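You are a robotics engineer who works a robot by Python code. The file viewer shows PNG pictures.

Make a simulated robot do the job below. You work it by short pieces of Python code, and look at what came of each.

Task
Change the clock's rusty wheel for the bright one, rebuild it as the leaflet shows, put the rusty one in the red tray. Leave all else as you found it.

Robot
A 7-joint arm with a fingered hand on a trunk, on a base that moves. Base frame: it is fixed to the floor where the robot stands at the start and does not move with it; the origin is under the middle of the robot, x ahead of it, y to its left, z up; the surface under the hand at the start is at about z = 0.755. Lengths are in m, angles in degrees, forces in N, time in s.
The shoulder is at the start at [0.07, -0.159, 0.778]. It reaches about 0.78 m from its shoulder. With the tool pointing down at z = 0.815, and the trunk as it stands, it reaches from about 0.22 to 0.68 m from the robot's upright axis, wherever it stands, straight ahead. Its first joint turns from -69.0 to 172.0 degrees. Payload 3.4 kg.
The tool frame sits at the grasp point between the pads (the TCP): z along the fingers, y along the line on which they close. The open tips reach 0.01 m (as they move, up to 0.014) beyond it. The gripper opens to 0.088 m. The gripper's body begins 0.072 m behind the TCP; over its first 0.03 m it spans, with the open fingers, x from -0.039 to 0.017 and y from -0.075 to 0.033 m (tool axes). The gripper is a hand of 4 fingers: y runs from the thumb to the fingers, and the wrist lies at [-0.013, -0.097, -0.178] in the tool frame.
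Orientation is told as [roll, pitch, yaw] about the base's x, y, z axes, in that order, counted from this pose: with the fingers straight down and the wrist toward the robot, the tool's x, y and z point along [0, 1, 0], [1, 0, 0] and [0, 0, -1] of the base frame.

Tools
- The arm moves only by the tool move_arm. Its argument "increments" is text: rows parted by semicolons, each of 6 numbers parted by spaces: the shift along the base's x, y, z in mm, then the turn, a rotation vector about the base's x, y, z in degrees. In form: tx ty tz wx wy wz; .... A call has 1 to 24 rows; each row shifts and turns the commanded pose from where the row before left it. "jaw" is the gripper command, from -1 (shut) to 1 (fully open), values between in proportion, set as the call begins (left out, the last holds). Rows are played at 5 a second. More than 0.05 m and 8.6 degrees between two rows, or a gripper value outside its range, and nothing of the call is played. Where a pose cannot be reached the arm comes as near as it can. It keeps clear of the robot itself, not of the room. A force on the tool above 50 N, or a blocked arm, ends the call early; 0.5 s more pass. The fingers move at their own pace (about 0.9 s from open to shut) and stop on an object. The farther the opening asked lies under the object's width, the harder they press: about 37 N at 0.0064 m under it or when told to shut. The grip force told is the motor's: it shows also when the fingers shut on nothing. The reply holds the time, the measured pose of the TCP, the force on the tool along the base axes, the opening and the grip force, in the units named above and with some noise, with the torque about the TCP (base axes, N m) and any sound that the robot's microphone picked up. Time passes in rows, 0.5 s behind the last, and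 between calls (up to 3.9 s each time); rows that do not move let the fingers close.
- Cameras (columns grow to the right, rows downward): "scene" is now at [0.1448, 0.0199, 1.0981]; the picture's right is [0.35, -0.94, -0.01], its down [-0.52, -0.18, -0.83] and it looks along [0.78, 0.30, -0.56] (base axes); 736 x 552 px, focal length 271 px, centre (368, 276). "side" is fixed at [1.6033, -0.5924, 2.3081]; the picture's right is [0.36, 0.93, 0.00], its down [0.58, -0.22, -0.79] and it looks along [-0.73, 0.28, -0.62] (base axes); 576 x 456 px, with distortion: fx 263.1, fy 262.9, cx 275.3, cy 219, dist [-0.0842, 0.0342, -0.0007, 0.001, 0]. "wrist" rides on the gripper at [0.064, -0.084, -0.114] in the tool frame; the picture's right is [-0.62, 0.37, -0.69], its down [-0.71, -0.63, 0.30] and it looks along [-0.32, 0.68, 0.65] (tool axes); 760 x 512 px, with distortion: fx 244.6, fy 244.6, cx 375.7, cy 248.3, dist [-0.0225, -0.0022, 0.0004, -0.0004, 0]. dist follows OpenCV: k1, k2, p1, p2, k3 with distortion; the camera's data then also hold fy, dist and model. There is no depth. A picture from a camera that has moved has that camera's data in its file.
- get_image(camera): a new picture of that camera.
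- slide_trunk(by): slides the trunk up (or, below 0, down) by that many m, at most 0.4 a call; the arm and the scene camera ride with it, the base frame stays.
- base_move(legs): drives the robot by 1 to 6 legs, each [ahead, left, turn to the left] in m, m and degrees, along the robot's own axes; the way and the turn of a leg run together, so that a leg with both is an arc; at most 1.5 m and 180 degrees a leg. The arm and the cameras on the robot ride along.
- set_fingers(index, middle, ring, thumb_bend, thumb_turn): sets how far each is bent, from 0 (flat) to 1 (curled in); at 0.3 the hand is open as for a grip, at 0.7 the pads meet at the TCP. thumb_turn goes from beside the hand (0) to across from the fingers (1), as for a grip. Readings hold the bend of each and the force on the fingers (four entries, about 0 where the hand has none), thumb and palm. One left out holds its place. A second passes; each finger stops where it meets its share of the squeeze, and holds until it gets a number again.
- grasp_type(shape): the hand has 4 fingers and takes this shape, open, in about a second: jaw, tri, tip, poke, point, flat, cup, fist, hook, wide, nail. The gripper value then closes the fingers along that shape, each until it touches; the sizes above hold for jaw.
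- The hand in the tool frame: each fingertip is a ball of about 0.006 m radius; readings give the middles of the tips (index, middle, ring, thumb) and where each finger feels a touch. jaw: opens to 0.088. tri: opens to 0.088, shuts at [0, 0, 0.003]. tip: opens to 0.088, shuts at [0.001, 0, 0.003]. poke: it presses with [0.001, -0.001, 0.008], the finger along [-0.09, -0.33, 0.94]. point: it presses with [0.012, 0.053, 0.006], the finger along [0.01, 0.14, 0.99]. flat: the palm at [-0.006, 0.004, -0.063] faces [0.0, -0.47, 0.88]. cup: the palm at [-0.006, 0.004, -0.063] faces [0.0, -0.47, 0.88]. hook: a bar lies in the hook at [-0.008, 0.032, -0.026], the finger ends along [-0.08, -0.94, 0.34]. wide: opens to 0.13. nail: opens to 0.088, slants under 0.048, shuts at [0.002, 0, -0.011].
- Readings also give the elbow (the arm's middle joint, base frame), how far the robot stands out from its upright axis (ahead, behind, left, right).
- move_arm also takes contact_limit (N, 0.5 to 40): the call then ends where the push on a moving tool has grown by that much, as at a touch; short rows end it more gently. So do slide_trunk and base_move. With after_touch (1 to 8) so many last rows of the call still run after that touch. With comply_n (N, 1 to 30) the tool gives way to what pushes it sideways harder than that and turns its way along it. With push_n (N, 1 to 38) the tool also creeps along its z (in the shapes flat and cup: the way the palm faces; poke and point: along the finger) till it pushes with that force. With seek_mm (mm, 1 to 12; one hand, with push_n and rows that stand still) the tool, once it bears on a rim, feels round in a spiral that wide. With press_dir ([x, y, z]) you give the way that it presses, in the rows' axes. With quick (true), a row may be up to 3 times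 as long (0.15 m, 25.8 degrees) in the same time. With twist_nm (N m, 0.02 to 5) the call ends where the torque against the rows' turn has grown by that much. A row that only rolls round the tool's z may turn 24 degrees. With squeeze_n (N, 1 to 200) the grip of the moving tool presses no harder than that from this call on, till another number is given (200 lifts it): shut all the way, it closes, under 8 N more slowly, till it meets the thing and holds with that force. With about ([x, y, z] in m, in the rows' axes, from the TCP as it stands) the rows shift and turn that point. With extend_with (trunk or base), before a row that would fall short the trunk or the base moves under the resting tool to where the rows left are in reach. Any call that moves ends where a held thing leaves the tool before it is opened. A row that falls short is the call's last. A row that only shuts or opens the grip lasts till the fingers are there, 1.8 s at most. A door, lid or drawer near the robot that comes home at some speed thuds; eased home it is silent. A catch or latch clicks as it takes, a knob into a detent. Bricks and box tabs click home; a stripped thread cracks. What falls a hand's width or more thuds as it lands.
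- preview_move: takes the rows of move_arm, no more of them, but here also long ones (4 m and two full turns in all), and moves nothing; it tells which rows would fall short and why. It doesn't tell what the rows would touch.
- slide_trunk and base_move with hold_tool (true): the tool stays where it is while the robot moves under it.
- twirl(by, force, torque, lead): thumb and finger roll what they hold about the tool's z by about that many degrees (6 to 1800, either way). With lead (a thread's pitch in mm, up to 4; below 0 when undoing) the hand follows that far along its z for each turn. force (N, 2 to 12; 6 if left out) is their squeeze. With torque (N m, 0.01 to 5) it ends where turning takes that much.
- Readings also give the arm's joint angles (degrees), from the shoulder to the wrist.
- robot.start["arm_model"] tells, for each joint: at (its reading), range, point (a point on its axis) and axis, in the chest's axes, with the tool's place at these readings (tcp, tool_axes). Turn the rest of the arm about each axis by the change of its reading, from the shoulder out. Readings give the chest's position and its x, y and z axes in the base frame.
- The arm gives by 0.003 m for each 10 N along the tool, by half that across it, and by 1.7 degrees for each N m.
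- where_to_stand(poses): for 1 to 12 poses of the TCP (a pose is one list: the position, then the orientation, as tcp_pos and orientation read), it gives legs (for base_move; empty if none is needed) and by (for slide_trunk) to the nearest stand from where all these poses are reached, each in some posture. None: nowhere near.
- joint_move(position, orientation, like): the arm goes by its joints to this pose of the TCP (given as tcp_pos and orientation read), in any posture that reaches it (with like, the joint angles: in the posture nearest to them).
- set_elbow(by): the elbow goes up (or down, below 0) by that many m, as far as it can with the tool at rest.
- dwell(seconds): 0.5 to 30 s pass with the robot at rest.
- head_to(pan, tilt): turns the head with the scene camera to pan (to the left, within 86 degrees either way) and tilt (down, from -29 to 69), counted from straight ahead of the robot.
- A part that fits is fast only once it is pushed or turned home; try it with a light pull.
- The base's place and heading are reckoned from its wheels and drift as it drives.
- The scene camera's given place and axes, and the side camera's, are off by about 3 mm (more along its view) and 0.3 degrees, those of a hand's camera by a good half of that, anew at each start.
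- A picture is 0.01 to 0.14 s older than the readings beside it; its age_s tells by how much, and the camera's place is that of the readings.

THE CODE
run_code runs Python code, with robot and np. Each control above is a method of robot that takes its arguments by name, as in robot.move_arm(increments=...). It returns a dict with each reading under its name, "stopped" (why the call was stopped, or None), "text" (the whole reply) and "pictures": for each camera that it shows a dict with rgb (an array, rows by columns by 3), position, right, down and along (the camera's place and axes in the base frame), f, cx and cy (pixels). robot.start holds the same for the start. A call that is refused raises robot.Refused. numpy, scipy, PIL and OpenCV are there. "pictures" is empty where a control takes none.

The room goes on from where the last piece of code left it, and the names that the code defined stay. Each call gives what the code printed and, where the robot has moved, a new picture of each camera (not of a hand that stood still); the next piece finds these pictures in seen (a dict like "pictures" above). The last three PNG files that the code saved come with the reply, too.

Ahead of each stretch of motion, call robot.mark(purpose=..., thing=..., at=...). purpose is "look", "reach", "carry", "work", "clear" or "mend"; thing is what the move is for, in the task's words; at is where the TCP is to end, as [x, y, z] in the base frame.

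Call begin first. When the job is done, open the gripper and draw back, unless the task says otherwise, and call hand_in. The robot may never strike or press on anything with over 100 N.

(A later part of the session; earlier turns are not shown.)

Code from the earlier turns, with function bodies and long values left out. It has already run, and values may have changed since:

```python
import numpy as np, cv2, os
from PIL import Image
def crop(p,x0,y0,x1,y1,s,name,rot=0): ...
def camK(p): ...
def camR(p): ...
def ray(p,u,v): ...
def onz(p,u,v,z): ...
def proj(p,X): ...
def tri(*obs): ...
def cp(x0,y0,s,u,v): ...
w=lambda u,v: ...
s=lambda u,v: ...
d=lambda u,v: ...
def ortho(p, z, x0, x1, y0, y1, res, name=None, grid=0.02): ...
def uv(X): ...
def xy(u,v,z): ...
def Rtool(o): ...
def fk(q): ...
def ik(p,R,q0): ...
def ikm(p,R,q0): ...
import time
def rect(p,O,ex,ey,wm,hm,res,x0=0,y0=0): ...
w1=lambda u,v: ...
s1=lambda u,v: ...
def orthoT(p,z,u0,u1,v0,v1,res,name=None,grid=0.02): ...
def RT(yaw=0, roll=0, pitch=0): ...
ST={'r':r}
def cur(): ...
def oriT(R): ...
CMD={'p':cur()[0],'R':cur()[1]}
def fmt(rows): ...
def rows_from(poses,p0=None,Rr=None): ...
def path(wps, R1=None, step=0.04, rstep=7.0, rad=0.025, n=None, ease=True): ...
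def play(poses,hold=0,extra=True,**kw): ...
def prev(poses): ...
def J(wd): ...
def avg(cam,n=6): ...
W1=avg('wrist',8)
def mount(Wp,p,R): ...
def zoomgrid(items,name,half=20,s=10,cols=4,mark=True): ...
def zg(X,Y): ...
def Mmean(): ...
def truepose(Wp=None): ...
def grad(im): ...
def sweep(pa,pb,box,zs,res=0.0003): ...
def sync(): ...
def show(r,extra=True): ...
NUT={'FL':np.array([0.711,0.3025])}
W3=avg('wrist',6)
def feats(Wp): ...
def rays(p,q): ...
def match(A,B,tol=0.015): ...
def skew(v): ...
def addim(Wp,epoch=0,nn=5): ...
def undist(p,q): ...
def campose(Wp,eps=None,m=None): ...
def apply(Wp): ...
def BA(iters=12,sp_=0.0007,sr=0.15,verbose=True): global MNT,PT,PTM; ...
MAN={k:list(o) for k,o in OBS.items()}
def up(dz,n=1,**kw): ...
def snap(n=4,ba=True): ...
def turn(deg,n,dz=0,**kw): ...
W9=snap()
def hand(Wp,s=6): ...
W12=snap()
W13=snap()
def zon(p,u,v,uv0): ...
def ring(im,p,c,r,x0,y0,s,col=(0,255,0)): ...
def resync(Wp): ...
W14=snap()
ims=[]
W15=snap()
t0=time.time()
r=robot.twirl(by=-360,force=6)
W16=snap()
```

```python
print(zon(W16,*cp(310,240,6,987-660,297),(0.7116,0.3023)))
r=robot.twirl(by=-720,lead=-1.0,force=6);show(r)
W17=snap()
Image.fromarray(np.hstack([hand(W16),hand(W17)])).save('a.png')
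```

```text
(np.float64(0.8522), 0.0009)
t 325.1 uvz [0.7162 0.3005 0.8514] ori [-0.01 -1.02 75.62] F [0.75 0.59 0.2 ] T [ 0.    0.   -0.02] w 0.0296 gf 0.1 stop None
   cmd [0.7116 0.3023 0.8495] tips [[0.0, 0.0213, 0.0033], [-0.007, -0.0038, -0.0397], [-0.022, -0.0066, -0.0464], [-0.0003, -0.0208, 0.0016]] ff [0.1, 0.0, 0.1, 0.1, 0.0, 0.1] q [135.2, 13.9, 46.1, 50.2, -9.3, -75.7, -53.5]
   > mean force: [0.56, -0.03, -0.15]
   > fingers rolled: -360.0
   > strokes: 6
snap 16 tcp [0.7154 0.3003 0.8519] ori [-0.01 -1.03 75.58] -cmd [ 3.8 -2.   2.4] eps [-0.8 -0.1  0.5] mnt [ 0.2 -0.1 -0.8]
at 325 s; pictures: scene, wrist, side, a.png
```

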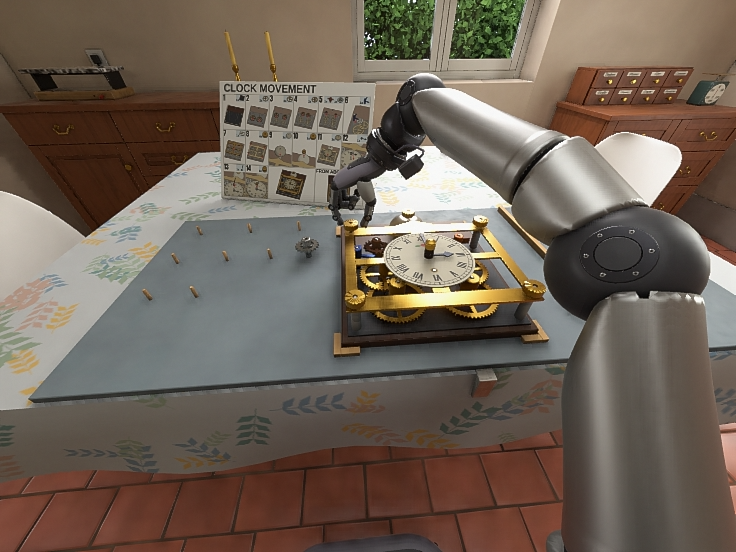

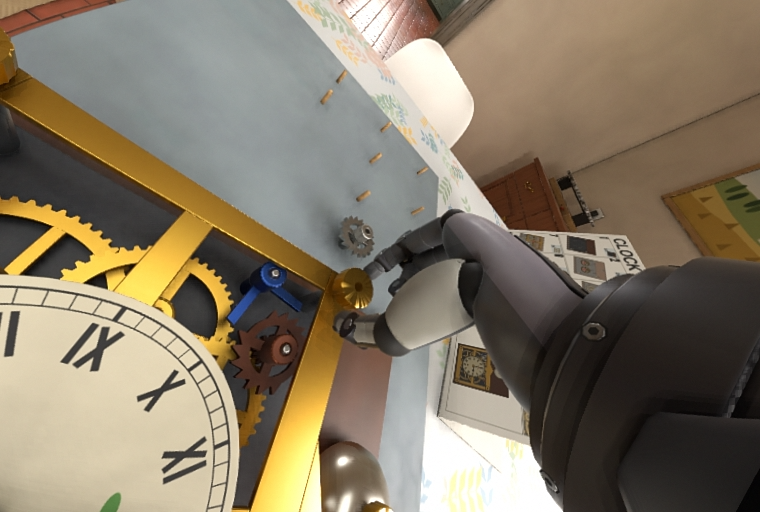

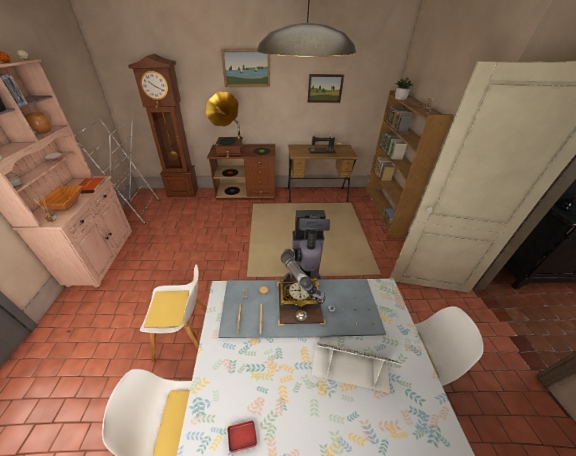

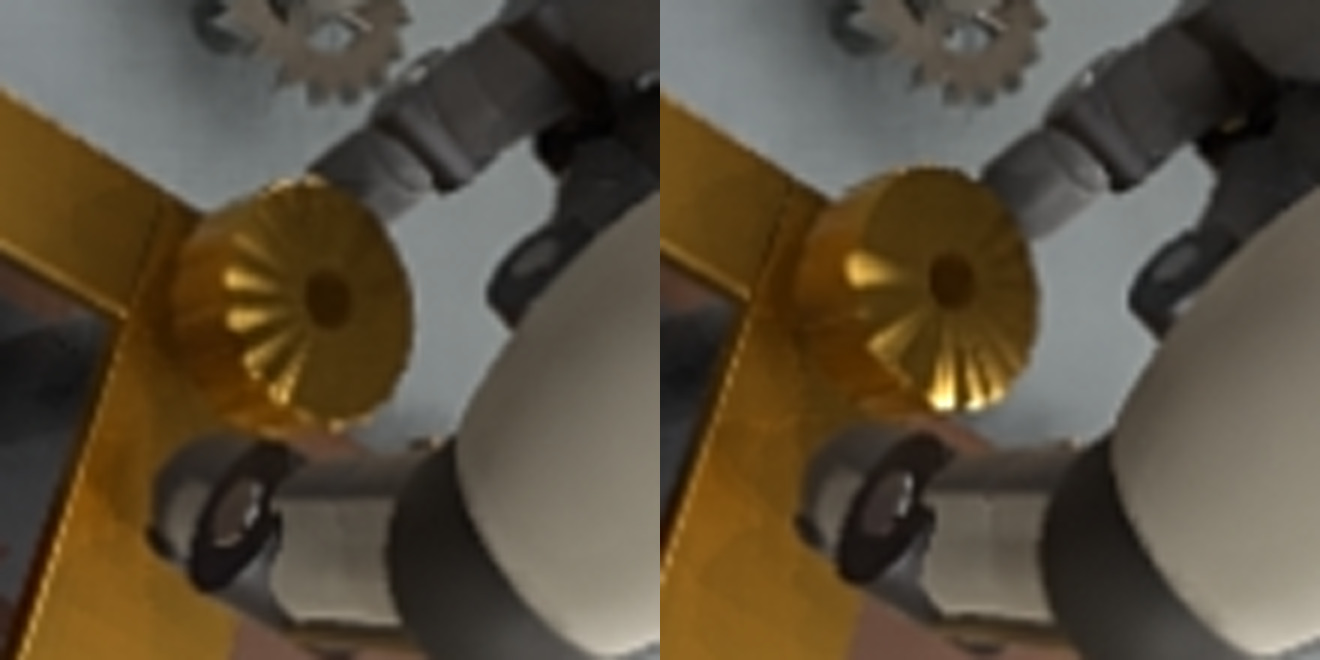

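```python
def samp(im,q):
    q=np.asarray(q,np.float32);sh=q.shape[:-1]
    return cv2.remap(im,q[...,0].reshape(-1,sh[-1]),q[...,1].reshape(-1,sh[-1]),cv2.INTER_LINEAR).reshape(sh+im.shape[2:])
def findhole(Wp,X,r=0.003,win=7,sign=1):
    g=np.log(Wp['rgb'].astype(np.float32).sum(2)+15)
    a=np.linspace(0,2*np.pi,40,endpoint=False);c=np.c_[np.cos(a),np.sin(a),0*a]
    q0=proj(Wp,X)[0];qi=proj(Wp,X+c*r*0.72)-q0;qo=proj(Wp,X+c*r*1.3)-q0
    d=np.arange(-win,win+.01,0.2);D=np.stack(np.meshgrid(d,d),-1).reshape(-1,1,2)
    df=(samp(g,q0+D+qo)-samp(g,q0+D+qi))*sign
    sc=np.tanh(df/0.25).mean(1);i=np.argmax(sc)
    return q0+D[i,0],float(sc[i])
def nutz(Wp,c,z0):
    q,sc=findhole(Wp,xy(c[0],c[1],z0));z,e=zon(Wp,*q,c);print('nut top',z,'miss',e,'score',round(sc,2),'px',np.round(q,1));return z
NUT['FL']=np.array([0.7116,0.3023])
for Wp in (W12,W13,W14,W15,W16,W17): z=nutz(Wp,NUT['FL'],0.851)
resync(W17)
play(path([(0.7121,0.3021,z-0.0015)],RT(75),n=2),contact_limit=3,extra=False)
r=robot.twirl(by=-360,force=6);show(r)
W18=snap();z=nutz(W18,NUT['FL'],z+0.001)
Image.fromarray(np.hstack([hand(W17),hand(W18)])).save('a.png')
```

```text
nut top 0.8484 miss 0.0005 score 0.85 px [362.5 291.1]
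nut top 0.8494 miss 0.0003 score 0.97 px [361.4 293. ]
nut top 0.8502 miss 0.0003 score 0.97 px [363.4 292.6]
nut top 0.851 miss 0.0005 score 0.99 px [363.  292.9]
nut top 0.8524 miss 0.0006 score 0.96 px [364.4 289.6]
nut top 0.8522 miss 0.0006 score 0.96 px [358.2 286.5]
t 326.2 uvz [0.7123 0.3015 0.8502] ori [-0.05 -0.1  75.07] F [-0.5  -0.08 -0.4 ] T [ 0.022 -0.003  0.01 ] w 0.0296 gf 0.1 stop None
t 333.4 uvz [0.7121 0.3019 0.8503] ori [-0.04 -0.09 75.09] F [-0.25 -0.2  -1.4 ] T [0.028 0.01  0.01 ] w 0.0243 gf 0.0 stop it turns too hard, or the strokes slip, at about 0.17 N m
   cmd [0.7121 0.3021 0.8507] tips [[0.0093, 0.0187, 0.0035], [-0.0067, -0.0028, -0.043], [-0.0204, -0.0045, -0.0495], [-0.0083, -0.0173, 0.0025]] ff [0.1, 0.0, 0.0, 0.0, 0.0, 0.0] q [136.3, 14.0, 45.6, 52.2, -9.7, -74.8, -52.5]
   > mean force: [0.71, 0.45, -0.13]
   > fingers rolled: -56.0
   > strokes: 2
   > stopped: it turns too hard, or the strokes slip, at about 0.17 N m
snap 17 tcp [0.7115 0.3018 0.85  ] ori [-0.12 -0.07 75.08] -cmd [-0.6 -0.3 -0.7] eps [-0.6 -0.1 -0.3] mnt [ 0.2 -0.1 -0.6]
nut top 0.8525 miss 0.0005 score 0.99 px [364.5 291. ]
at 333 s; pictures: scene, wrist, side, a.png
```

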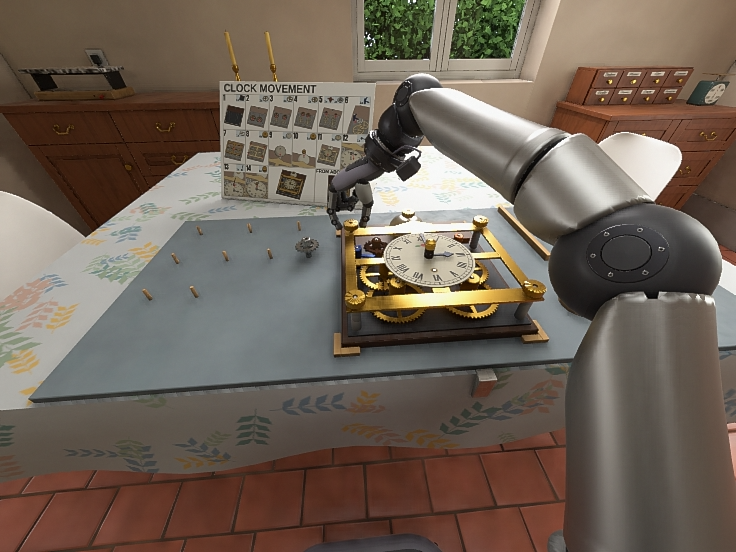

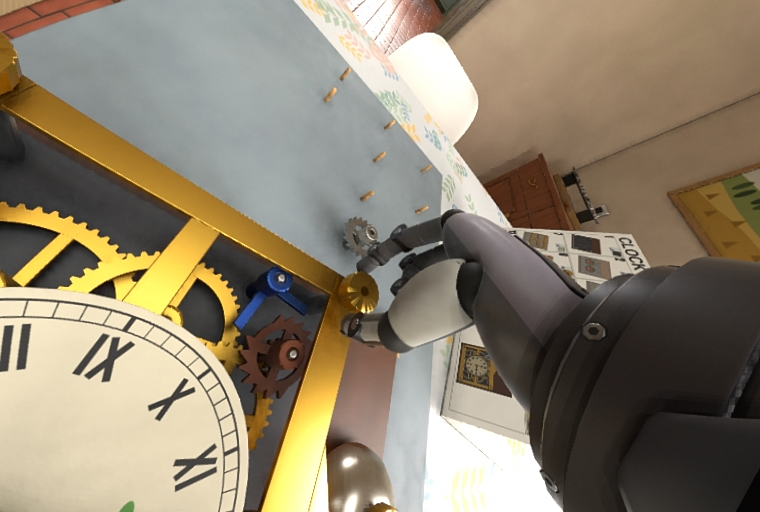

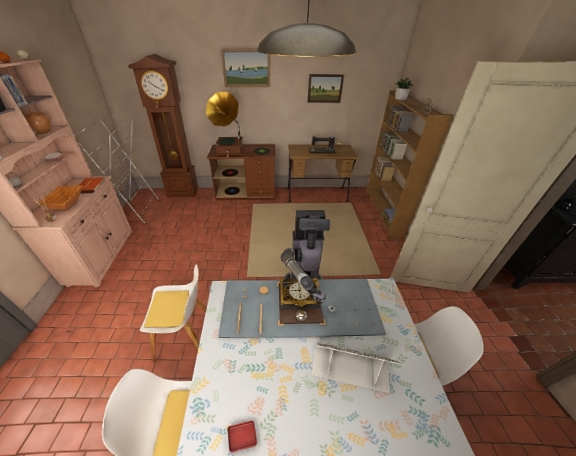

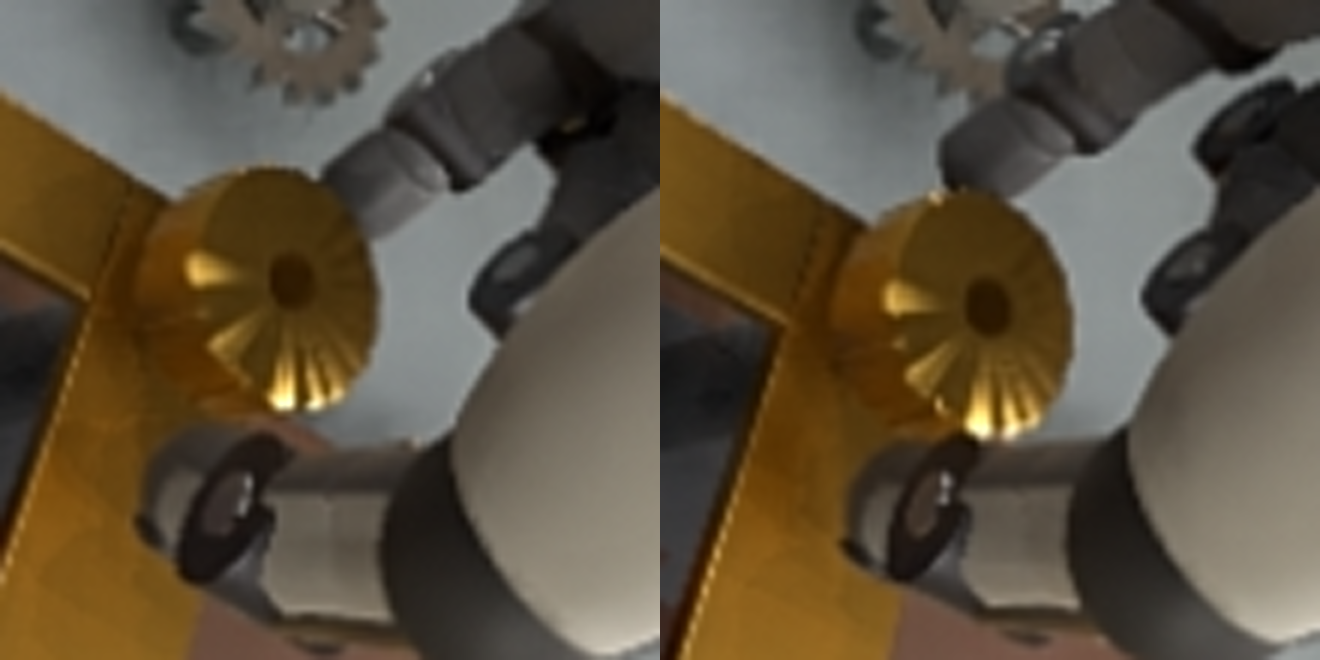

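```python
resync(W18)
play([(CMD['p'],CMD['R'])]*2,jaw=J(0.036),extra=True)
play([(CMD['p'],CMD['R'])]*3,jaw=-1,squeeze_n=14)
W19=snap();z=nutz(W19,NUT['FL'],z)
r=up(0.012,6,contact_limit=6)
W20=snap();z=nutz(W20,NUT['FL'],z+max(0,W20['tcp'][2]-W19['tcp'][2]-0.001))
Image.fromarray(np.hstack([hand(W19),hand(W20)])).save('a.png')
```

```text
t 334.4 uvz [0.7121 0.3018 0.8504] ori [-0.05 -0.1  75.08] F [ 0.64 -0.3  -0.1 ] T [0.024 0.051 0.02 ] w 0.0324 gf 0.0 stop None
   cmd [0.7115 0.3018 0.85  ] tips [[0.0, 0.0239, 0.0039], [-0.0069, -0.0041, -0.0388], [-0.0209, -0.0063, -0.0473], [0.0002, -0.0236, 0.0024]] ff [0.0, 0.0, 0.0, 0.1, 0.0, 0.0] q [136.3, 14.0, 45.6, 52.2, -9.7, -74.8, -52.5]
   > mean force: [-0.21, -0.13, 0.12]
t 336.5 uvz [0.7122 0.3017 0.8499] ori [-0.05 -0.13 75.06] F [-0.27  0.75 -0.4 ] T [0.043 0.058 0.03 ] w 0.0187 gf 13.9 stop None
   cmd [0.7115 0.3018 0.85  ] tips [[0.0006, 0.0157, 0.0034], [-0.0074, -0.0025, -0.0491], [-0.0206, -0.0037, -0.0552], [-0.0007, -0.0152, 0.0033]] ff [13.2, 0.1, 0.1, 0.0, 13.2, 0.0] q [136.3, 14.0, 45.6, 52.3, -9.7, -74.7, -52.5]
   > mean force: [0.01, 0.09, 0.2]
   > touch: [[0.0005, 0.0131, 0.0037], -, -, [0.0, -0.0125, 0.0015]]
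snap 18 tcp [0.7117 0.3016 0.8497] ori [-0.12 -0.1  75.05] -cmd [ 0.2 -0.2 -0.4] eps [-0.5 -0.1 -0.2] mnt [ 0.2 -0.1 -0.5]
nut top 0.8522 miss 0.0006 score 0.97 px [364.4 290.5]
t 338.2 uvz [0.7109 0.3023 0.8628] ori [-0.01 -0.09 75.05] F [ 0.35 -0.09 -0.3 ] T [ 0.022 -0.003  0.04 ] w 0.0179 gf 14.3 stop None
   cmd [0.7115 0.3018 0.862 ] tips [[0.0005, 0.0154, 0.0031], [-0.0073, -0.0025, -0.0493], [-0.0212, -0.0026, -0.0553], [0.0016, -0.016, 0.0028]] ff [12.6, 0.0, 0.0, 0.0, 12.6, 0.1] q [136.2, 12.7, 45.9, 48.8, -9.3, -77.3, -52.1]
   > touch: [[0.0011, 0.0123, 0.003], -, -, [0.0021, -0.0116, 0.0028]]
snap 19 tcp [0.7113 0.3026 0.8622] ori [-0.11 -0.08 75.04] -cmd [-0.2  0.8  0.2] eps [ 0.4  0.2 -0.6] mnt [ 0.2 -0.1 -0.5]
nut top 0.8641 miss 0.0016 score 0.98 px [363.5 290.8]
at 338 s; pictures: scene, wrist, side, a.png
```

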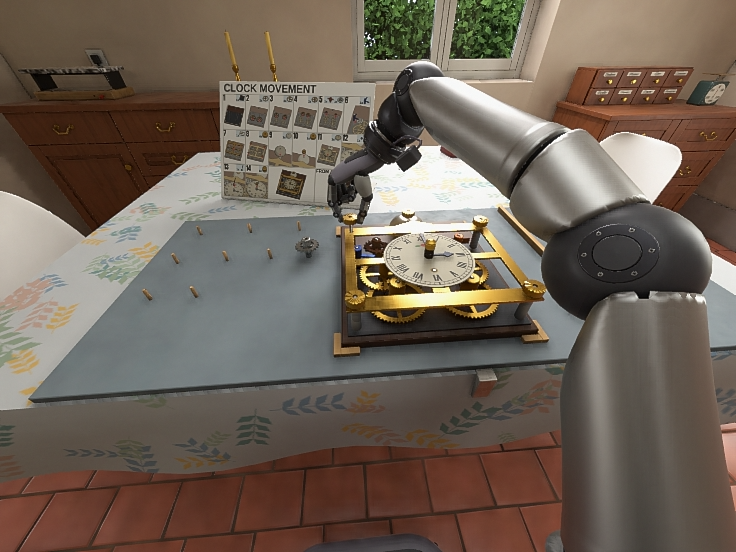

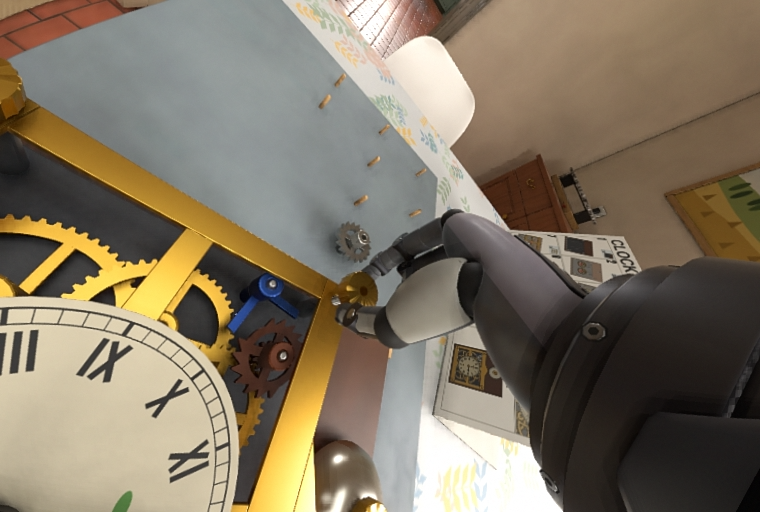

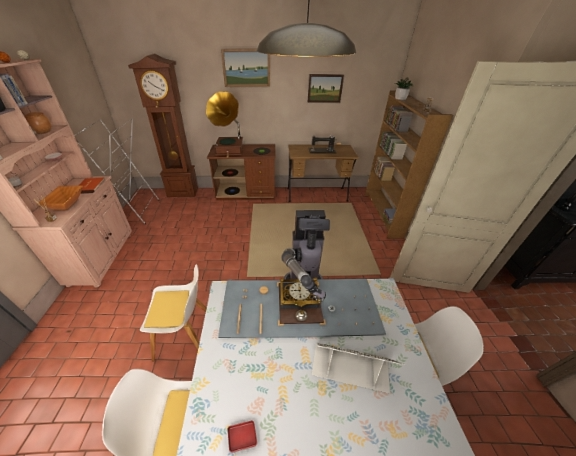

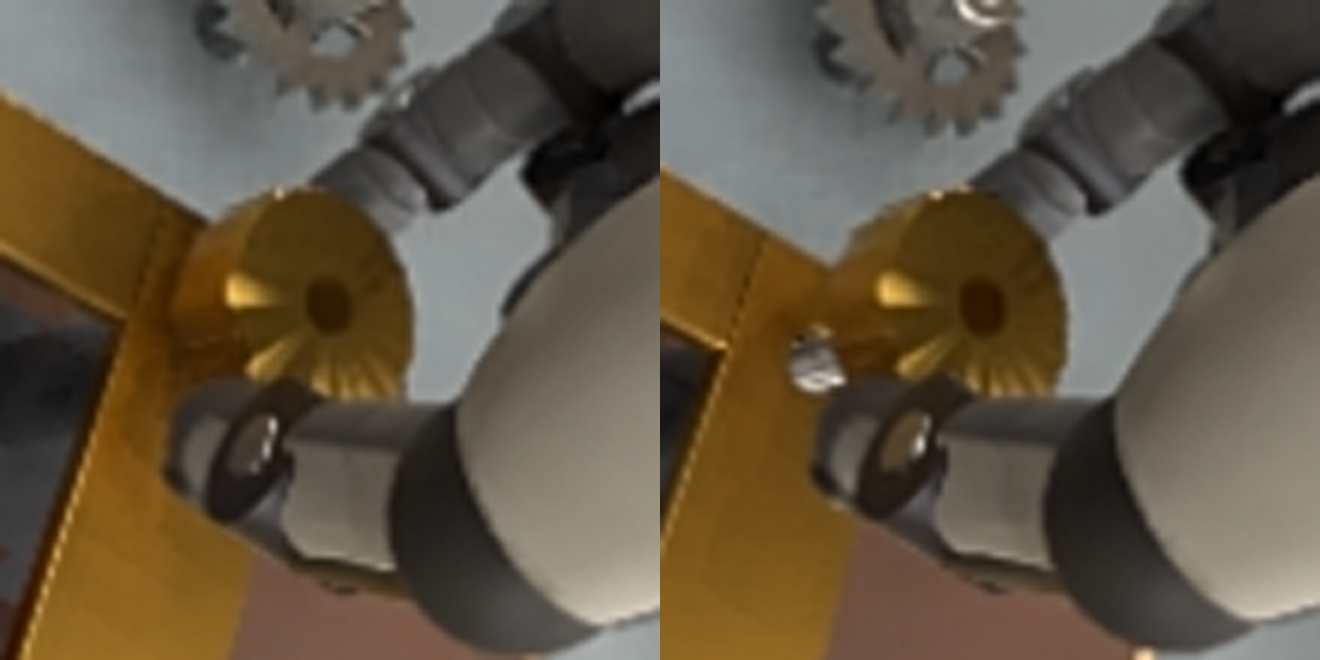

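```python
PARK={'FL':(0.645,0.44),'NL':(0.575,0.44)}
# mat height from a pin foot seen in two views
zoomgrid([(Wp,*proj(Wp,xy(0.742,0.468,0.77))[0]) for Wp in (W1,W3,W9,W12)],'a.png',half=18,s=9,cols=4)
robot.mark(purpose='carry',thing='far left frame nut',at=list(xy(*PARK['FL'],0.772)))
ps=path([(0.7115,0.3018,0.882),(*PARK['FL'],0.875),(*PARK['FL'],0.786)],RT(45),rad=0.04);prev(ps)
play(ps)
r=play(path([(*PARK['FL'],0.762)],n=6,ease=False),contact_limit=2)
W21=snap()
Image.fromarray(hand(W21)).save('b.png')
```

```text
every row is in reach
fingertips at the last pose, as now bent (base frame): [[0.77, 0.203, 0.783], [0.758, 0.189, 0.836], [0.763, 0.176, 0.841], [0.742, 0.19, 0.783]]
t 340.4 uvz [0.6441 0.4407 0.7857] ori [-0.05  0.14 44.87] F [-0.28 -0.1  -1.1 ] T [ 0.001 -0.032  0.02 ] w 0.0179 gf 13.7 stop None
   cmd [0.645 0.44  0.786] tips [[0.0005, 0.0154, 0.0031], [-0.0073, -0.0025, -0.0493], [-0.0212, -0.0026, -0.0553], [0.0016, -0.016, 0.0028]] ff [12.4, 0.0, 0.0, 0.0, 12.3, 0.0] q [155.8, -3.7, 36.9, 85.2, -6.7, -36.7, -8.7]
   > touch: [[0.0013, 0.012, 0.0031], -, -, [0.0023, -0.0119, 0.0027]]
t 341.8 uvz [0.6447 0.441  0.7762] ori [-0.08  0.05 44.97] F [-0.45  0.37 -0.2 ] T [-0.013  0.006  0.01 ] w 0.018 gf 13.5 stop stopped in row 5: the force on the tool changed by as much as was asked; the commanded pose now lies on the row's line, as far along as the tool got
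   cmd [0.645 0.44  0.762] tips [[0.0005, 0.0154, 0.0031], [-0.0073, -0.0025, -0.0493], [-0.0212, -0.0026, -0.0553], [0.0016, -0.016, 0.0028]] ff [13.0, 0.0, 0.0, 0.0, 13.0, 0.1] q [155.3, -3.7, 36.7, 86.4, -6.8, -35.2, -8.8]
   > touch: [[0.0006, 0.0129, 0.003], -, -, [0.0024, -0.0114, 0.0036]]
   > stopped in row 5: the force on the tool changed by as much as was asked; the commanded pose now lies on the row's line, as far along as the tool got
snap 20 tcp [0.6452 0.4406 0.777 ] ori [-0.1  -0.04 44.81] -cmd [ 0.5 -0.4  0.8] eps [ 0.5 -0.4  0.8] mnt [ 0.5 -0.6 -1. ]
at 342 s; pictures: scene, wrist, side, a.png, b.png
```

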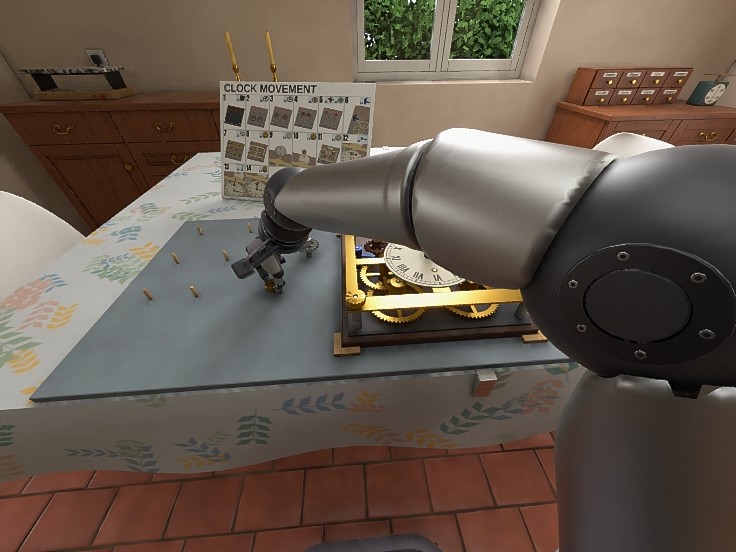

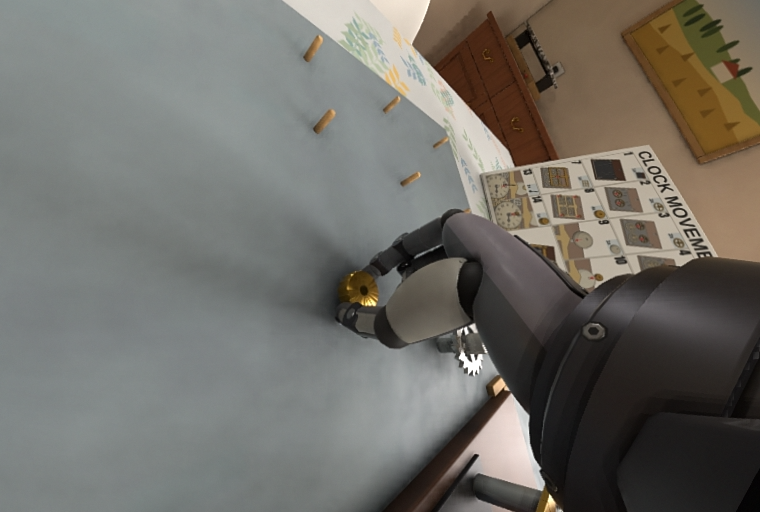

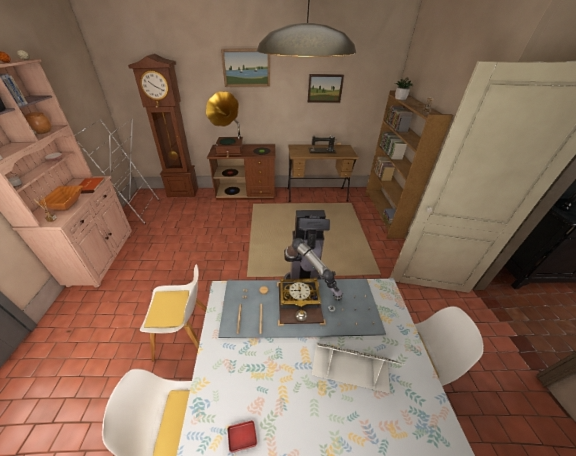

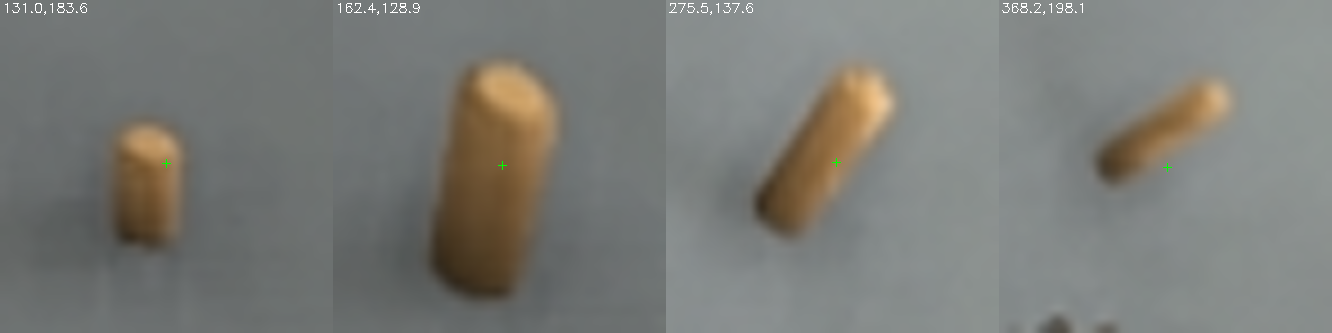

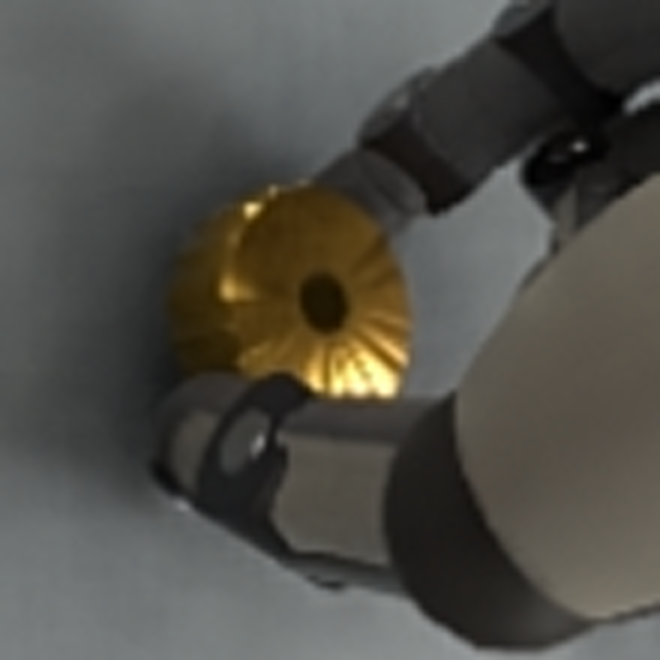

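```python
MAN['pin1']=[zg(148,143),zg(510,90),zg(866,92),zg(1213,98)]
print('top',uv(tri(*MAN['pin1'])[0]),tri(*MAN['pin1'])[1]);X,e=tri(zg(146,232),zg(478,268),zg(782,212),zg(1116,165));print('foot',uv(X),e)
for k in ('nutFL','nutFR'): print(k,uv(PTM[k]))
q,sc=findhole(W1,xy(0.535,0.302,0.8473));print(uv(onz(W1,*q,0.8473)),sc)
```

```text
top [0.7356 0.4643 0.7873] [0.000377885726936527, 0.00034871777397796095, 0.0005144512932641921, 0.000551014227166884]
foot [0.7345 0.4628 0.7682] [0.00015755612506894147, 0.00011689904899111876, 0.0004180514689006108, 0.0002807301606974498]
nutFL [0.7119 0.3023 0.8466]
nutFR [0.7132 0.066  0.8464]
[0.5319 0.3014 0.8473] 0.4717293679714203
at 342 s; pictures: none, as the robot has not moved
```

```python
PARK['FL']=uv(W21['tcp'])[:2]
robot.mark(purpose='clear',thing='far left frame nut',at=list(xy(0.645,0.44,0.80)))
play([(CMD['p'],CMD['R'])]*2,jaw=J(0.038),extra=False)
NUT['NL']=np.array([0.533,0.3015])
robot.mark(purpose='reach',thing='near left frame nut',at=list(xy(*NUT['NL'],0.846)))
ps=path([(0.645,0.44,0.88),(*NUT['NL'],0.89),(*NUT['NL'],0.868)],RT(45),rad=0.05);prev(ps)
play(ps)
W22=snap()
q,sc=findhole(W22,xy(*NUT['NL'],0.847));print(uv(onz(W22,*q,0.847)),sc)
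zoomgrid([(W22,*q)],'a.png',half=30,s=10,cols=1)
```

```text
t 343.7 uvz [0.6443 0.4406 0.7761] ori [-0.07  0.07 44.96] F [-0.44 -0.26  0.9 ] T [ 0.013 -0.006 -0.02 ] w 0.0375 gf 0.1 stop None
   > mean force: [-0.08, 0.24, 0.17]
every row is in reach
fingertips at the last pose, as now bent (base frame): [[0.627, 0.113, 0.864], [0.605, 0.095, 0.908], [0.608, 0.081, 0.915], [0.581, 0.091, 0.866]]
t 347.1 uvz [0.5338 0.3022 0.87  ] ori [-0.04  0.09 44.94] F [ 0.14 -0.38 -0.4 ] T [-0.029  0.021  0.   ] w 0.0375 gf 0.1 stop None
   cmd [0.533  0.3015 0.868 ] tips [[0.0, 0.0253, 0.0036], [-0.0064, -0.0029, -0.0396], [-0.0208, -0.0057, -0.047], [-0.0003, -0.0263, 0.0026]] ff [0.0, 0.0, 0.0, 0.0, 0.0, 0.1] q [167.2, 37.6, 53.8, 110.0, -39.1, -57.4, 11.6]
snap 21 tcp [0.5344 0.3019 0.8693] ori [ 0.02  0.11 44.87] -cmd [1.4 0.4 1.3] eps [ 0.7 -0.3 -0.7] mnt [ 0.6 -0.6 -1.2]
[0.5357 0.3023 0.847 ] 0.5251713991165161
at 347 s; pictures: scene, wrist, side, a.png
```

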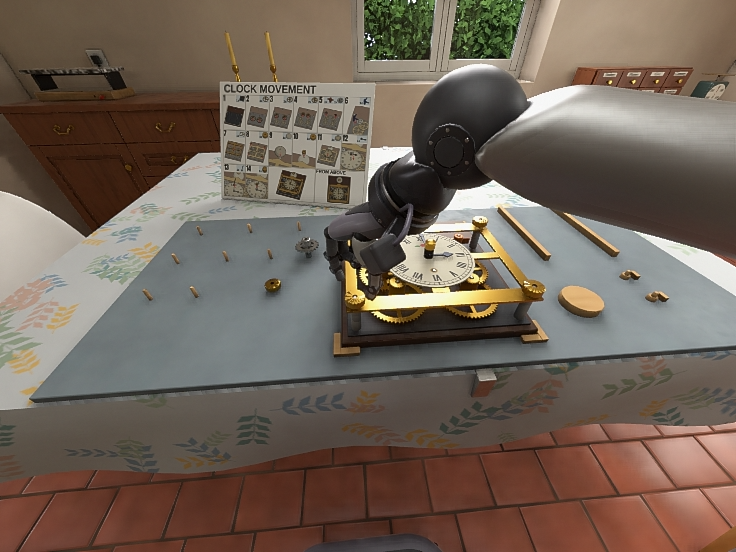

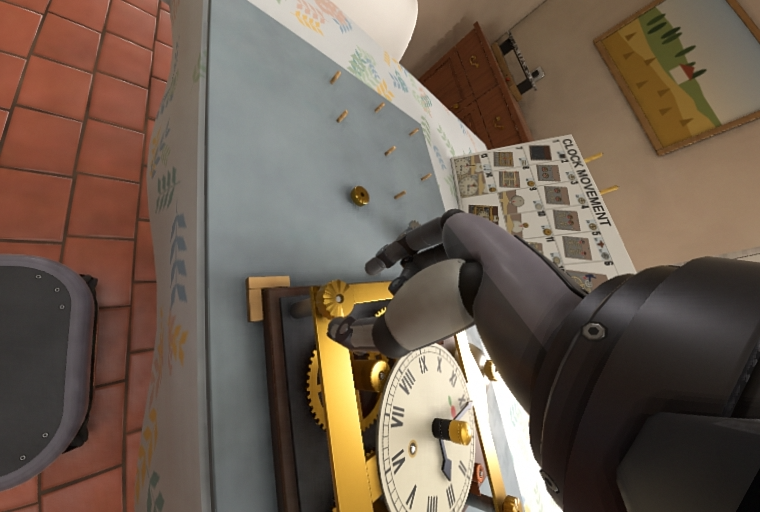

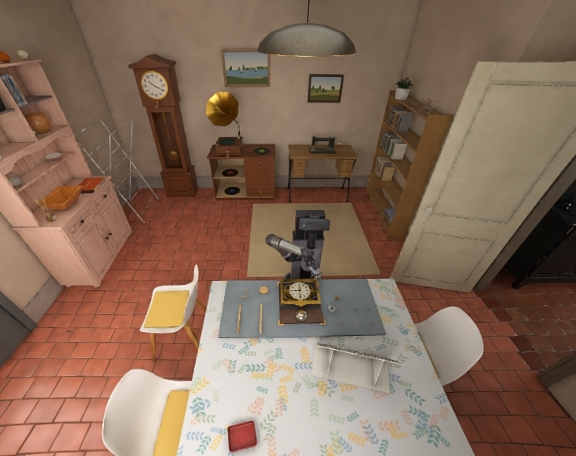

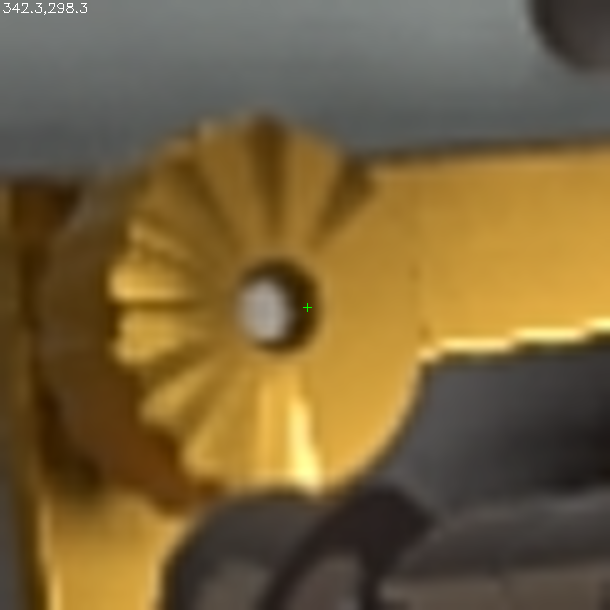

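```python
o=zg(277,306);MAN['nutNL']=[o];NUT['NL']=uv(onz(*o,0.8470))[:2];print(NUT['NL'],uv(ST['r']['elbow']))
crop(W22,370,340,510,512,6,'b.png',1)
play(path([(*NUT['NL'],0.8465)],n=4),contact_limit=3)
Wp=snap()
robot.mark(purpose='work',thing='near left frame nut',at=list(xy(*NUT['NL'],0.85)))
t0=time.time()
r=robot.twirl(by=-720,force=6);show(r);print(time.time()-t0)
Wq=snap();z=nutz(Wq,NUT['NL'],0.849)
Image.fromarray(np.hstack([hand(Wp),hand(Wq)])).save('a.png')
```

```text
[0.5332 0.3027] [ 0.2956 -0.0061  1.0051]
t 348.7 uvz [0.5341 0.302  0.8467] ori [-0.04 -0.01 44.96] F [ 0.18 -0.79  0.4 ] T [-0.038 -0.014  0.   ] w 0.0375 gf 0.0 stop None
   cmd [0.5332 0.3027 0.8465] tips [[0.0, 0.0253, 0.0036], [-0.0064, -0.0029, -0.0396], [-0.0208, -0.0057, -0.047], [-0.0003, -0.0263, 0.0026]] ff [0.0, 0.0, 0.0, 0.0, 0.1, 0.1] q [161.5, 41.1, 58.5, 113.9, -46.8, -57.0, 17.1]
snap 22 tcp [0.5349 0.3024 0.8473] ori [ 0.01  0.05 44.9 ] -cmd [ 1.7 -0.2  0.8] eps [0.8 0.4 0.6] mnt [ 0.7 -0.8 -1.5]
t 375.9 uvz [0.5342 0.302  0.8466] ori [-0.02  0.01 44.96] F [-0.34 -0.23 -0.3 ] T [-0.025 -0.02   0.01 ] w 0.0231 gf 0.1 stop None
   cmd [0.5332 0.3027 0.8465] tips [[0.0076, 0.0171, 0.0039], [-0.0063, -0.0021, -0.0408], [-0.0208, -0.0057, -0.047], [-0.0062, -0.0206, 0.0032]] ff [0.0, 0.0, 0.0, 0.0, 0.0, 0.0] q [161.5, 41.1, 58.5, 113.9, -46.8, -57.0, 17.1]
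   > mean force: [0.39, -0.76, 0.0]
   > fingers rolled: -439.0
   > strokes: 12
62.53380465507507
snap 23 tcp [0.5349 0.3023 0.8466] ori [ 0.02  0.07 44.91] -cmd [ 1.7 -0.4  0.1] eps [0.7 0.3 0. ] mnt [ 0.8 -0.9 -1.7]
nut top 0.8479 miss 0.0009 score 0.96 px [361.8 293.8]
at 376 s; pictures: scene, wrist, side, b.png, a.png
```

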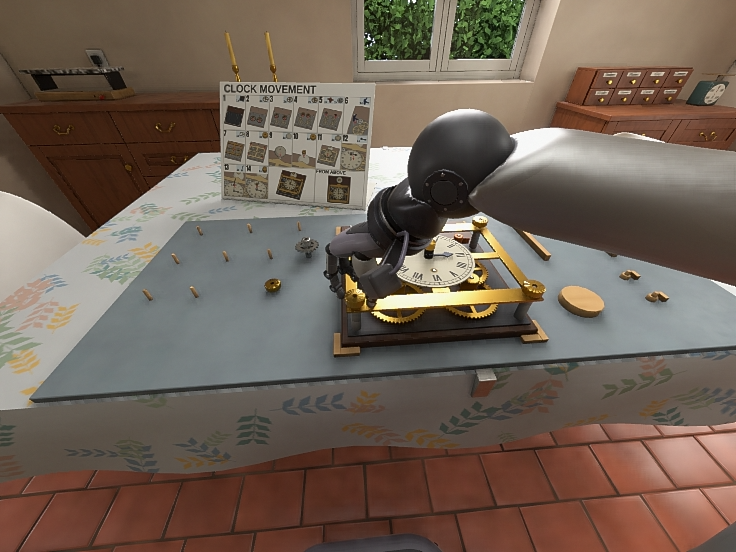

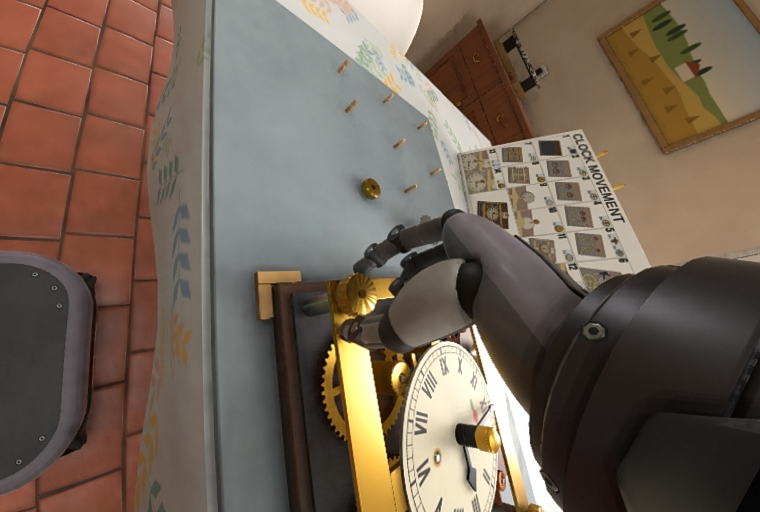

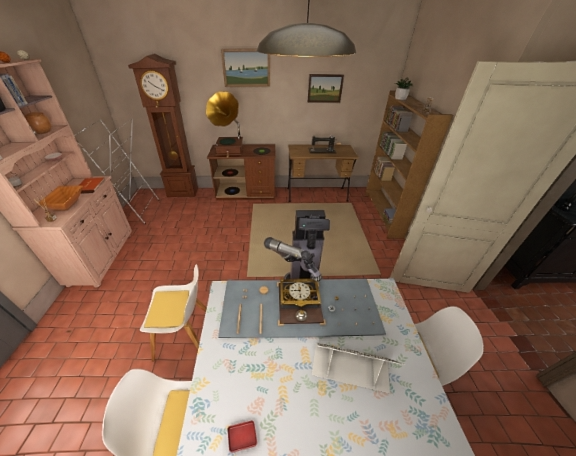

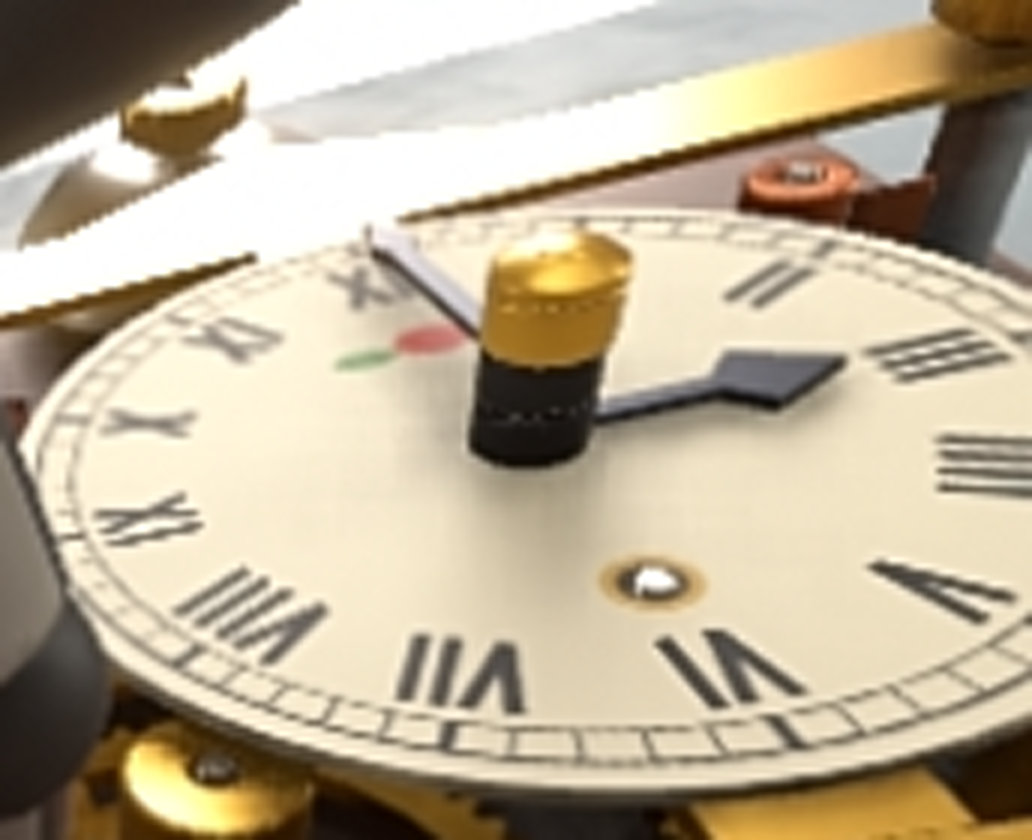

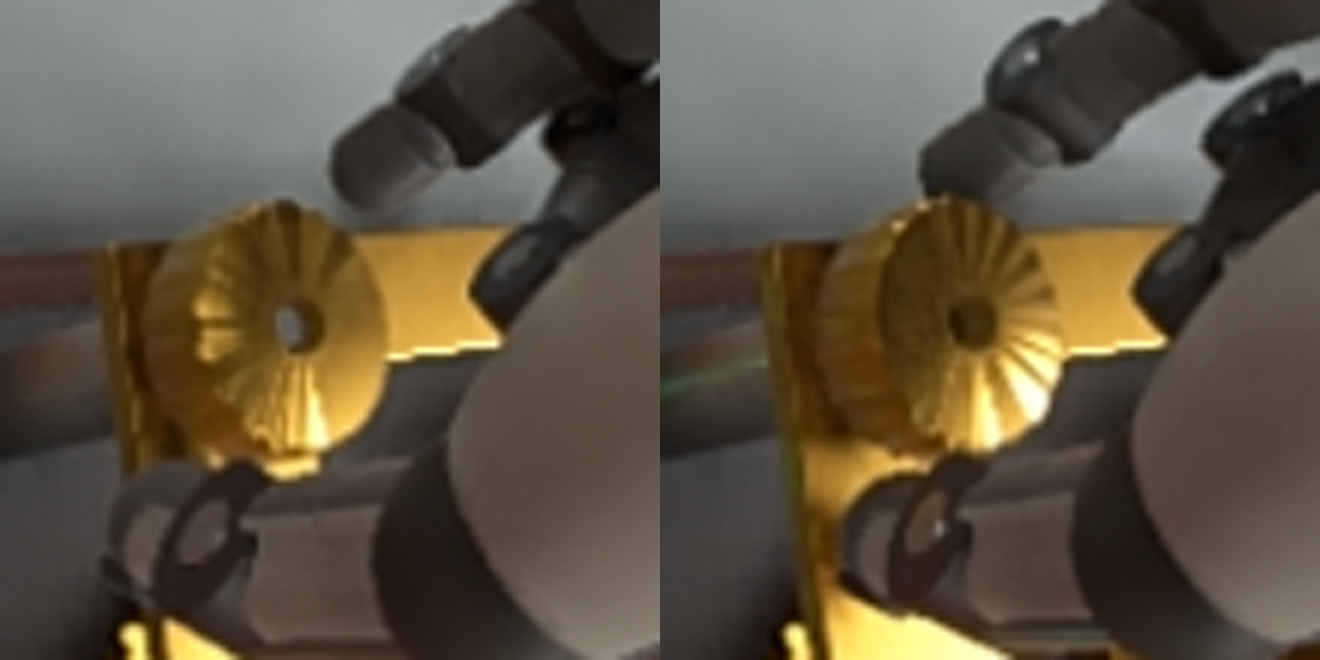

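```python
def quick(n=3):
    Wp=avg('wrist',n);return Wp
def undo(key,z0,calls,maxc=6):
    z=z0
    for i in range(calls,maxc):
        if i==2: up(0.0022,1,extra=False)
        r=robot.twirl(by=-720,force=6);show(r,False)
        if r['stopped']: break
    return r
z=0.848
r=undo('NL',z,1,5)
Wq=snap();z=nutz(Wq,NUT['NL'],0.851)
Image.fromarray(np.hstack([hand(Wp),hand(Wq)])).save('a.png')
```

```text
t 403.2 uvz [0.5343 0.3019 0.8465] ori [-0.02  0.02 44.95] F [0.47 0.17 0.  ] T [-0.003 -0.022  0.04 ] w 0.0172 gf 0.0 stop None
   > mean force: [0.17, -1.3, 0.23]
   > fingers rolled: -454.0
   > strokes: 12
t 404.1 uvz [0.5327 0.3024 0.8491] ori [ 0.07  0.16 44.87] F [-0.15 -0.16 -0.1 ] T [-0.003 -0.022  0.   ] w 0.0299 gf 0.0 stop None
t 430.8 uvz [0.5331 0.3023 0.849 ] ori [ 0.07  0.16 44.87] F [ 0.08 -0.5   0.5 ] T [-0.02   0.025  0.02 ] w 0.0206 gf 0.0 stop None
   > mean force: [-0.84, -0.34, 0.22]
   > fingers rolled: -450.0
   > strokes: 12
t 457.4 uvz [0.5331 0.3024 0.849 ] ori [ 0.06  0.16 44.88] F [ 0.26 -0.44  0.4 ] T [-0.022  0.003 -0.01 ] w 0.019 gf 0.0 stop None
   > mean force: [-1.31, -0.7, -0.12]
   > fingers rolled: -453.0
   > strokes: 12
t 484.6 uvz [0.5332 0.3024 0.849 ] ori [ 0.07  0.15 44.88] F [ 0.69  0.14 -0.6 ] T [-0.022  0.003 -0.01 ] w 0.0235 gf 0.1 stop None
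   > mean force: [-0.21, -0.14, 0.18]
   > fingers rolled: -468.0
   > strokes: 12
snap 24 tcp [0.5344 0.3024 0.8492] ori [ 0.02  0.07 44.91] -cmd [ 1.2 -0.3  0.5] eps [ 1.2 -0.   0.3] mnt [ 0.8 -1.  -1.9]
nut top 0.8506 miss 0.0015 score 0.9 px [362.8 294.6]
at 485 s; pictures: scene, wrist, side, a.png
```

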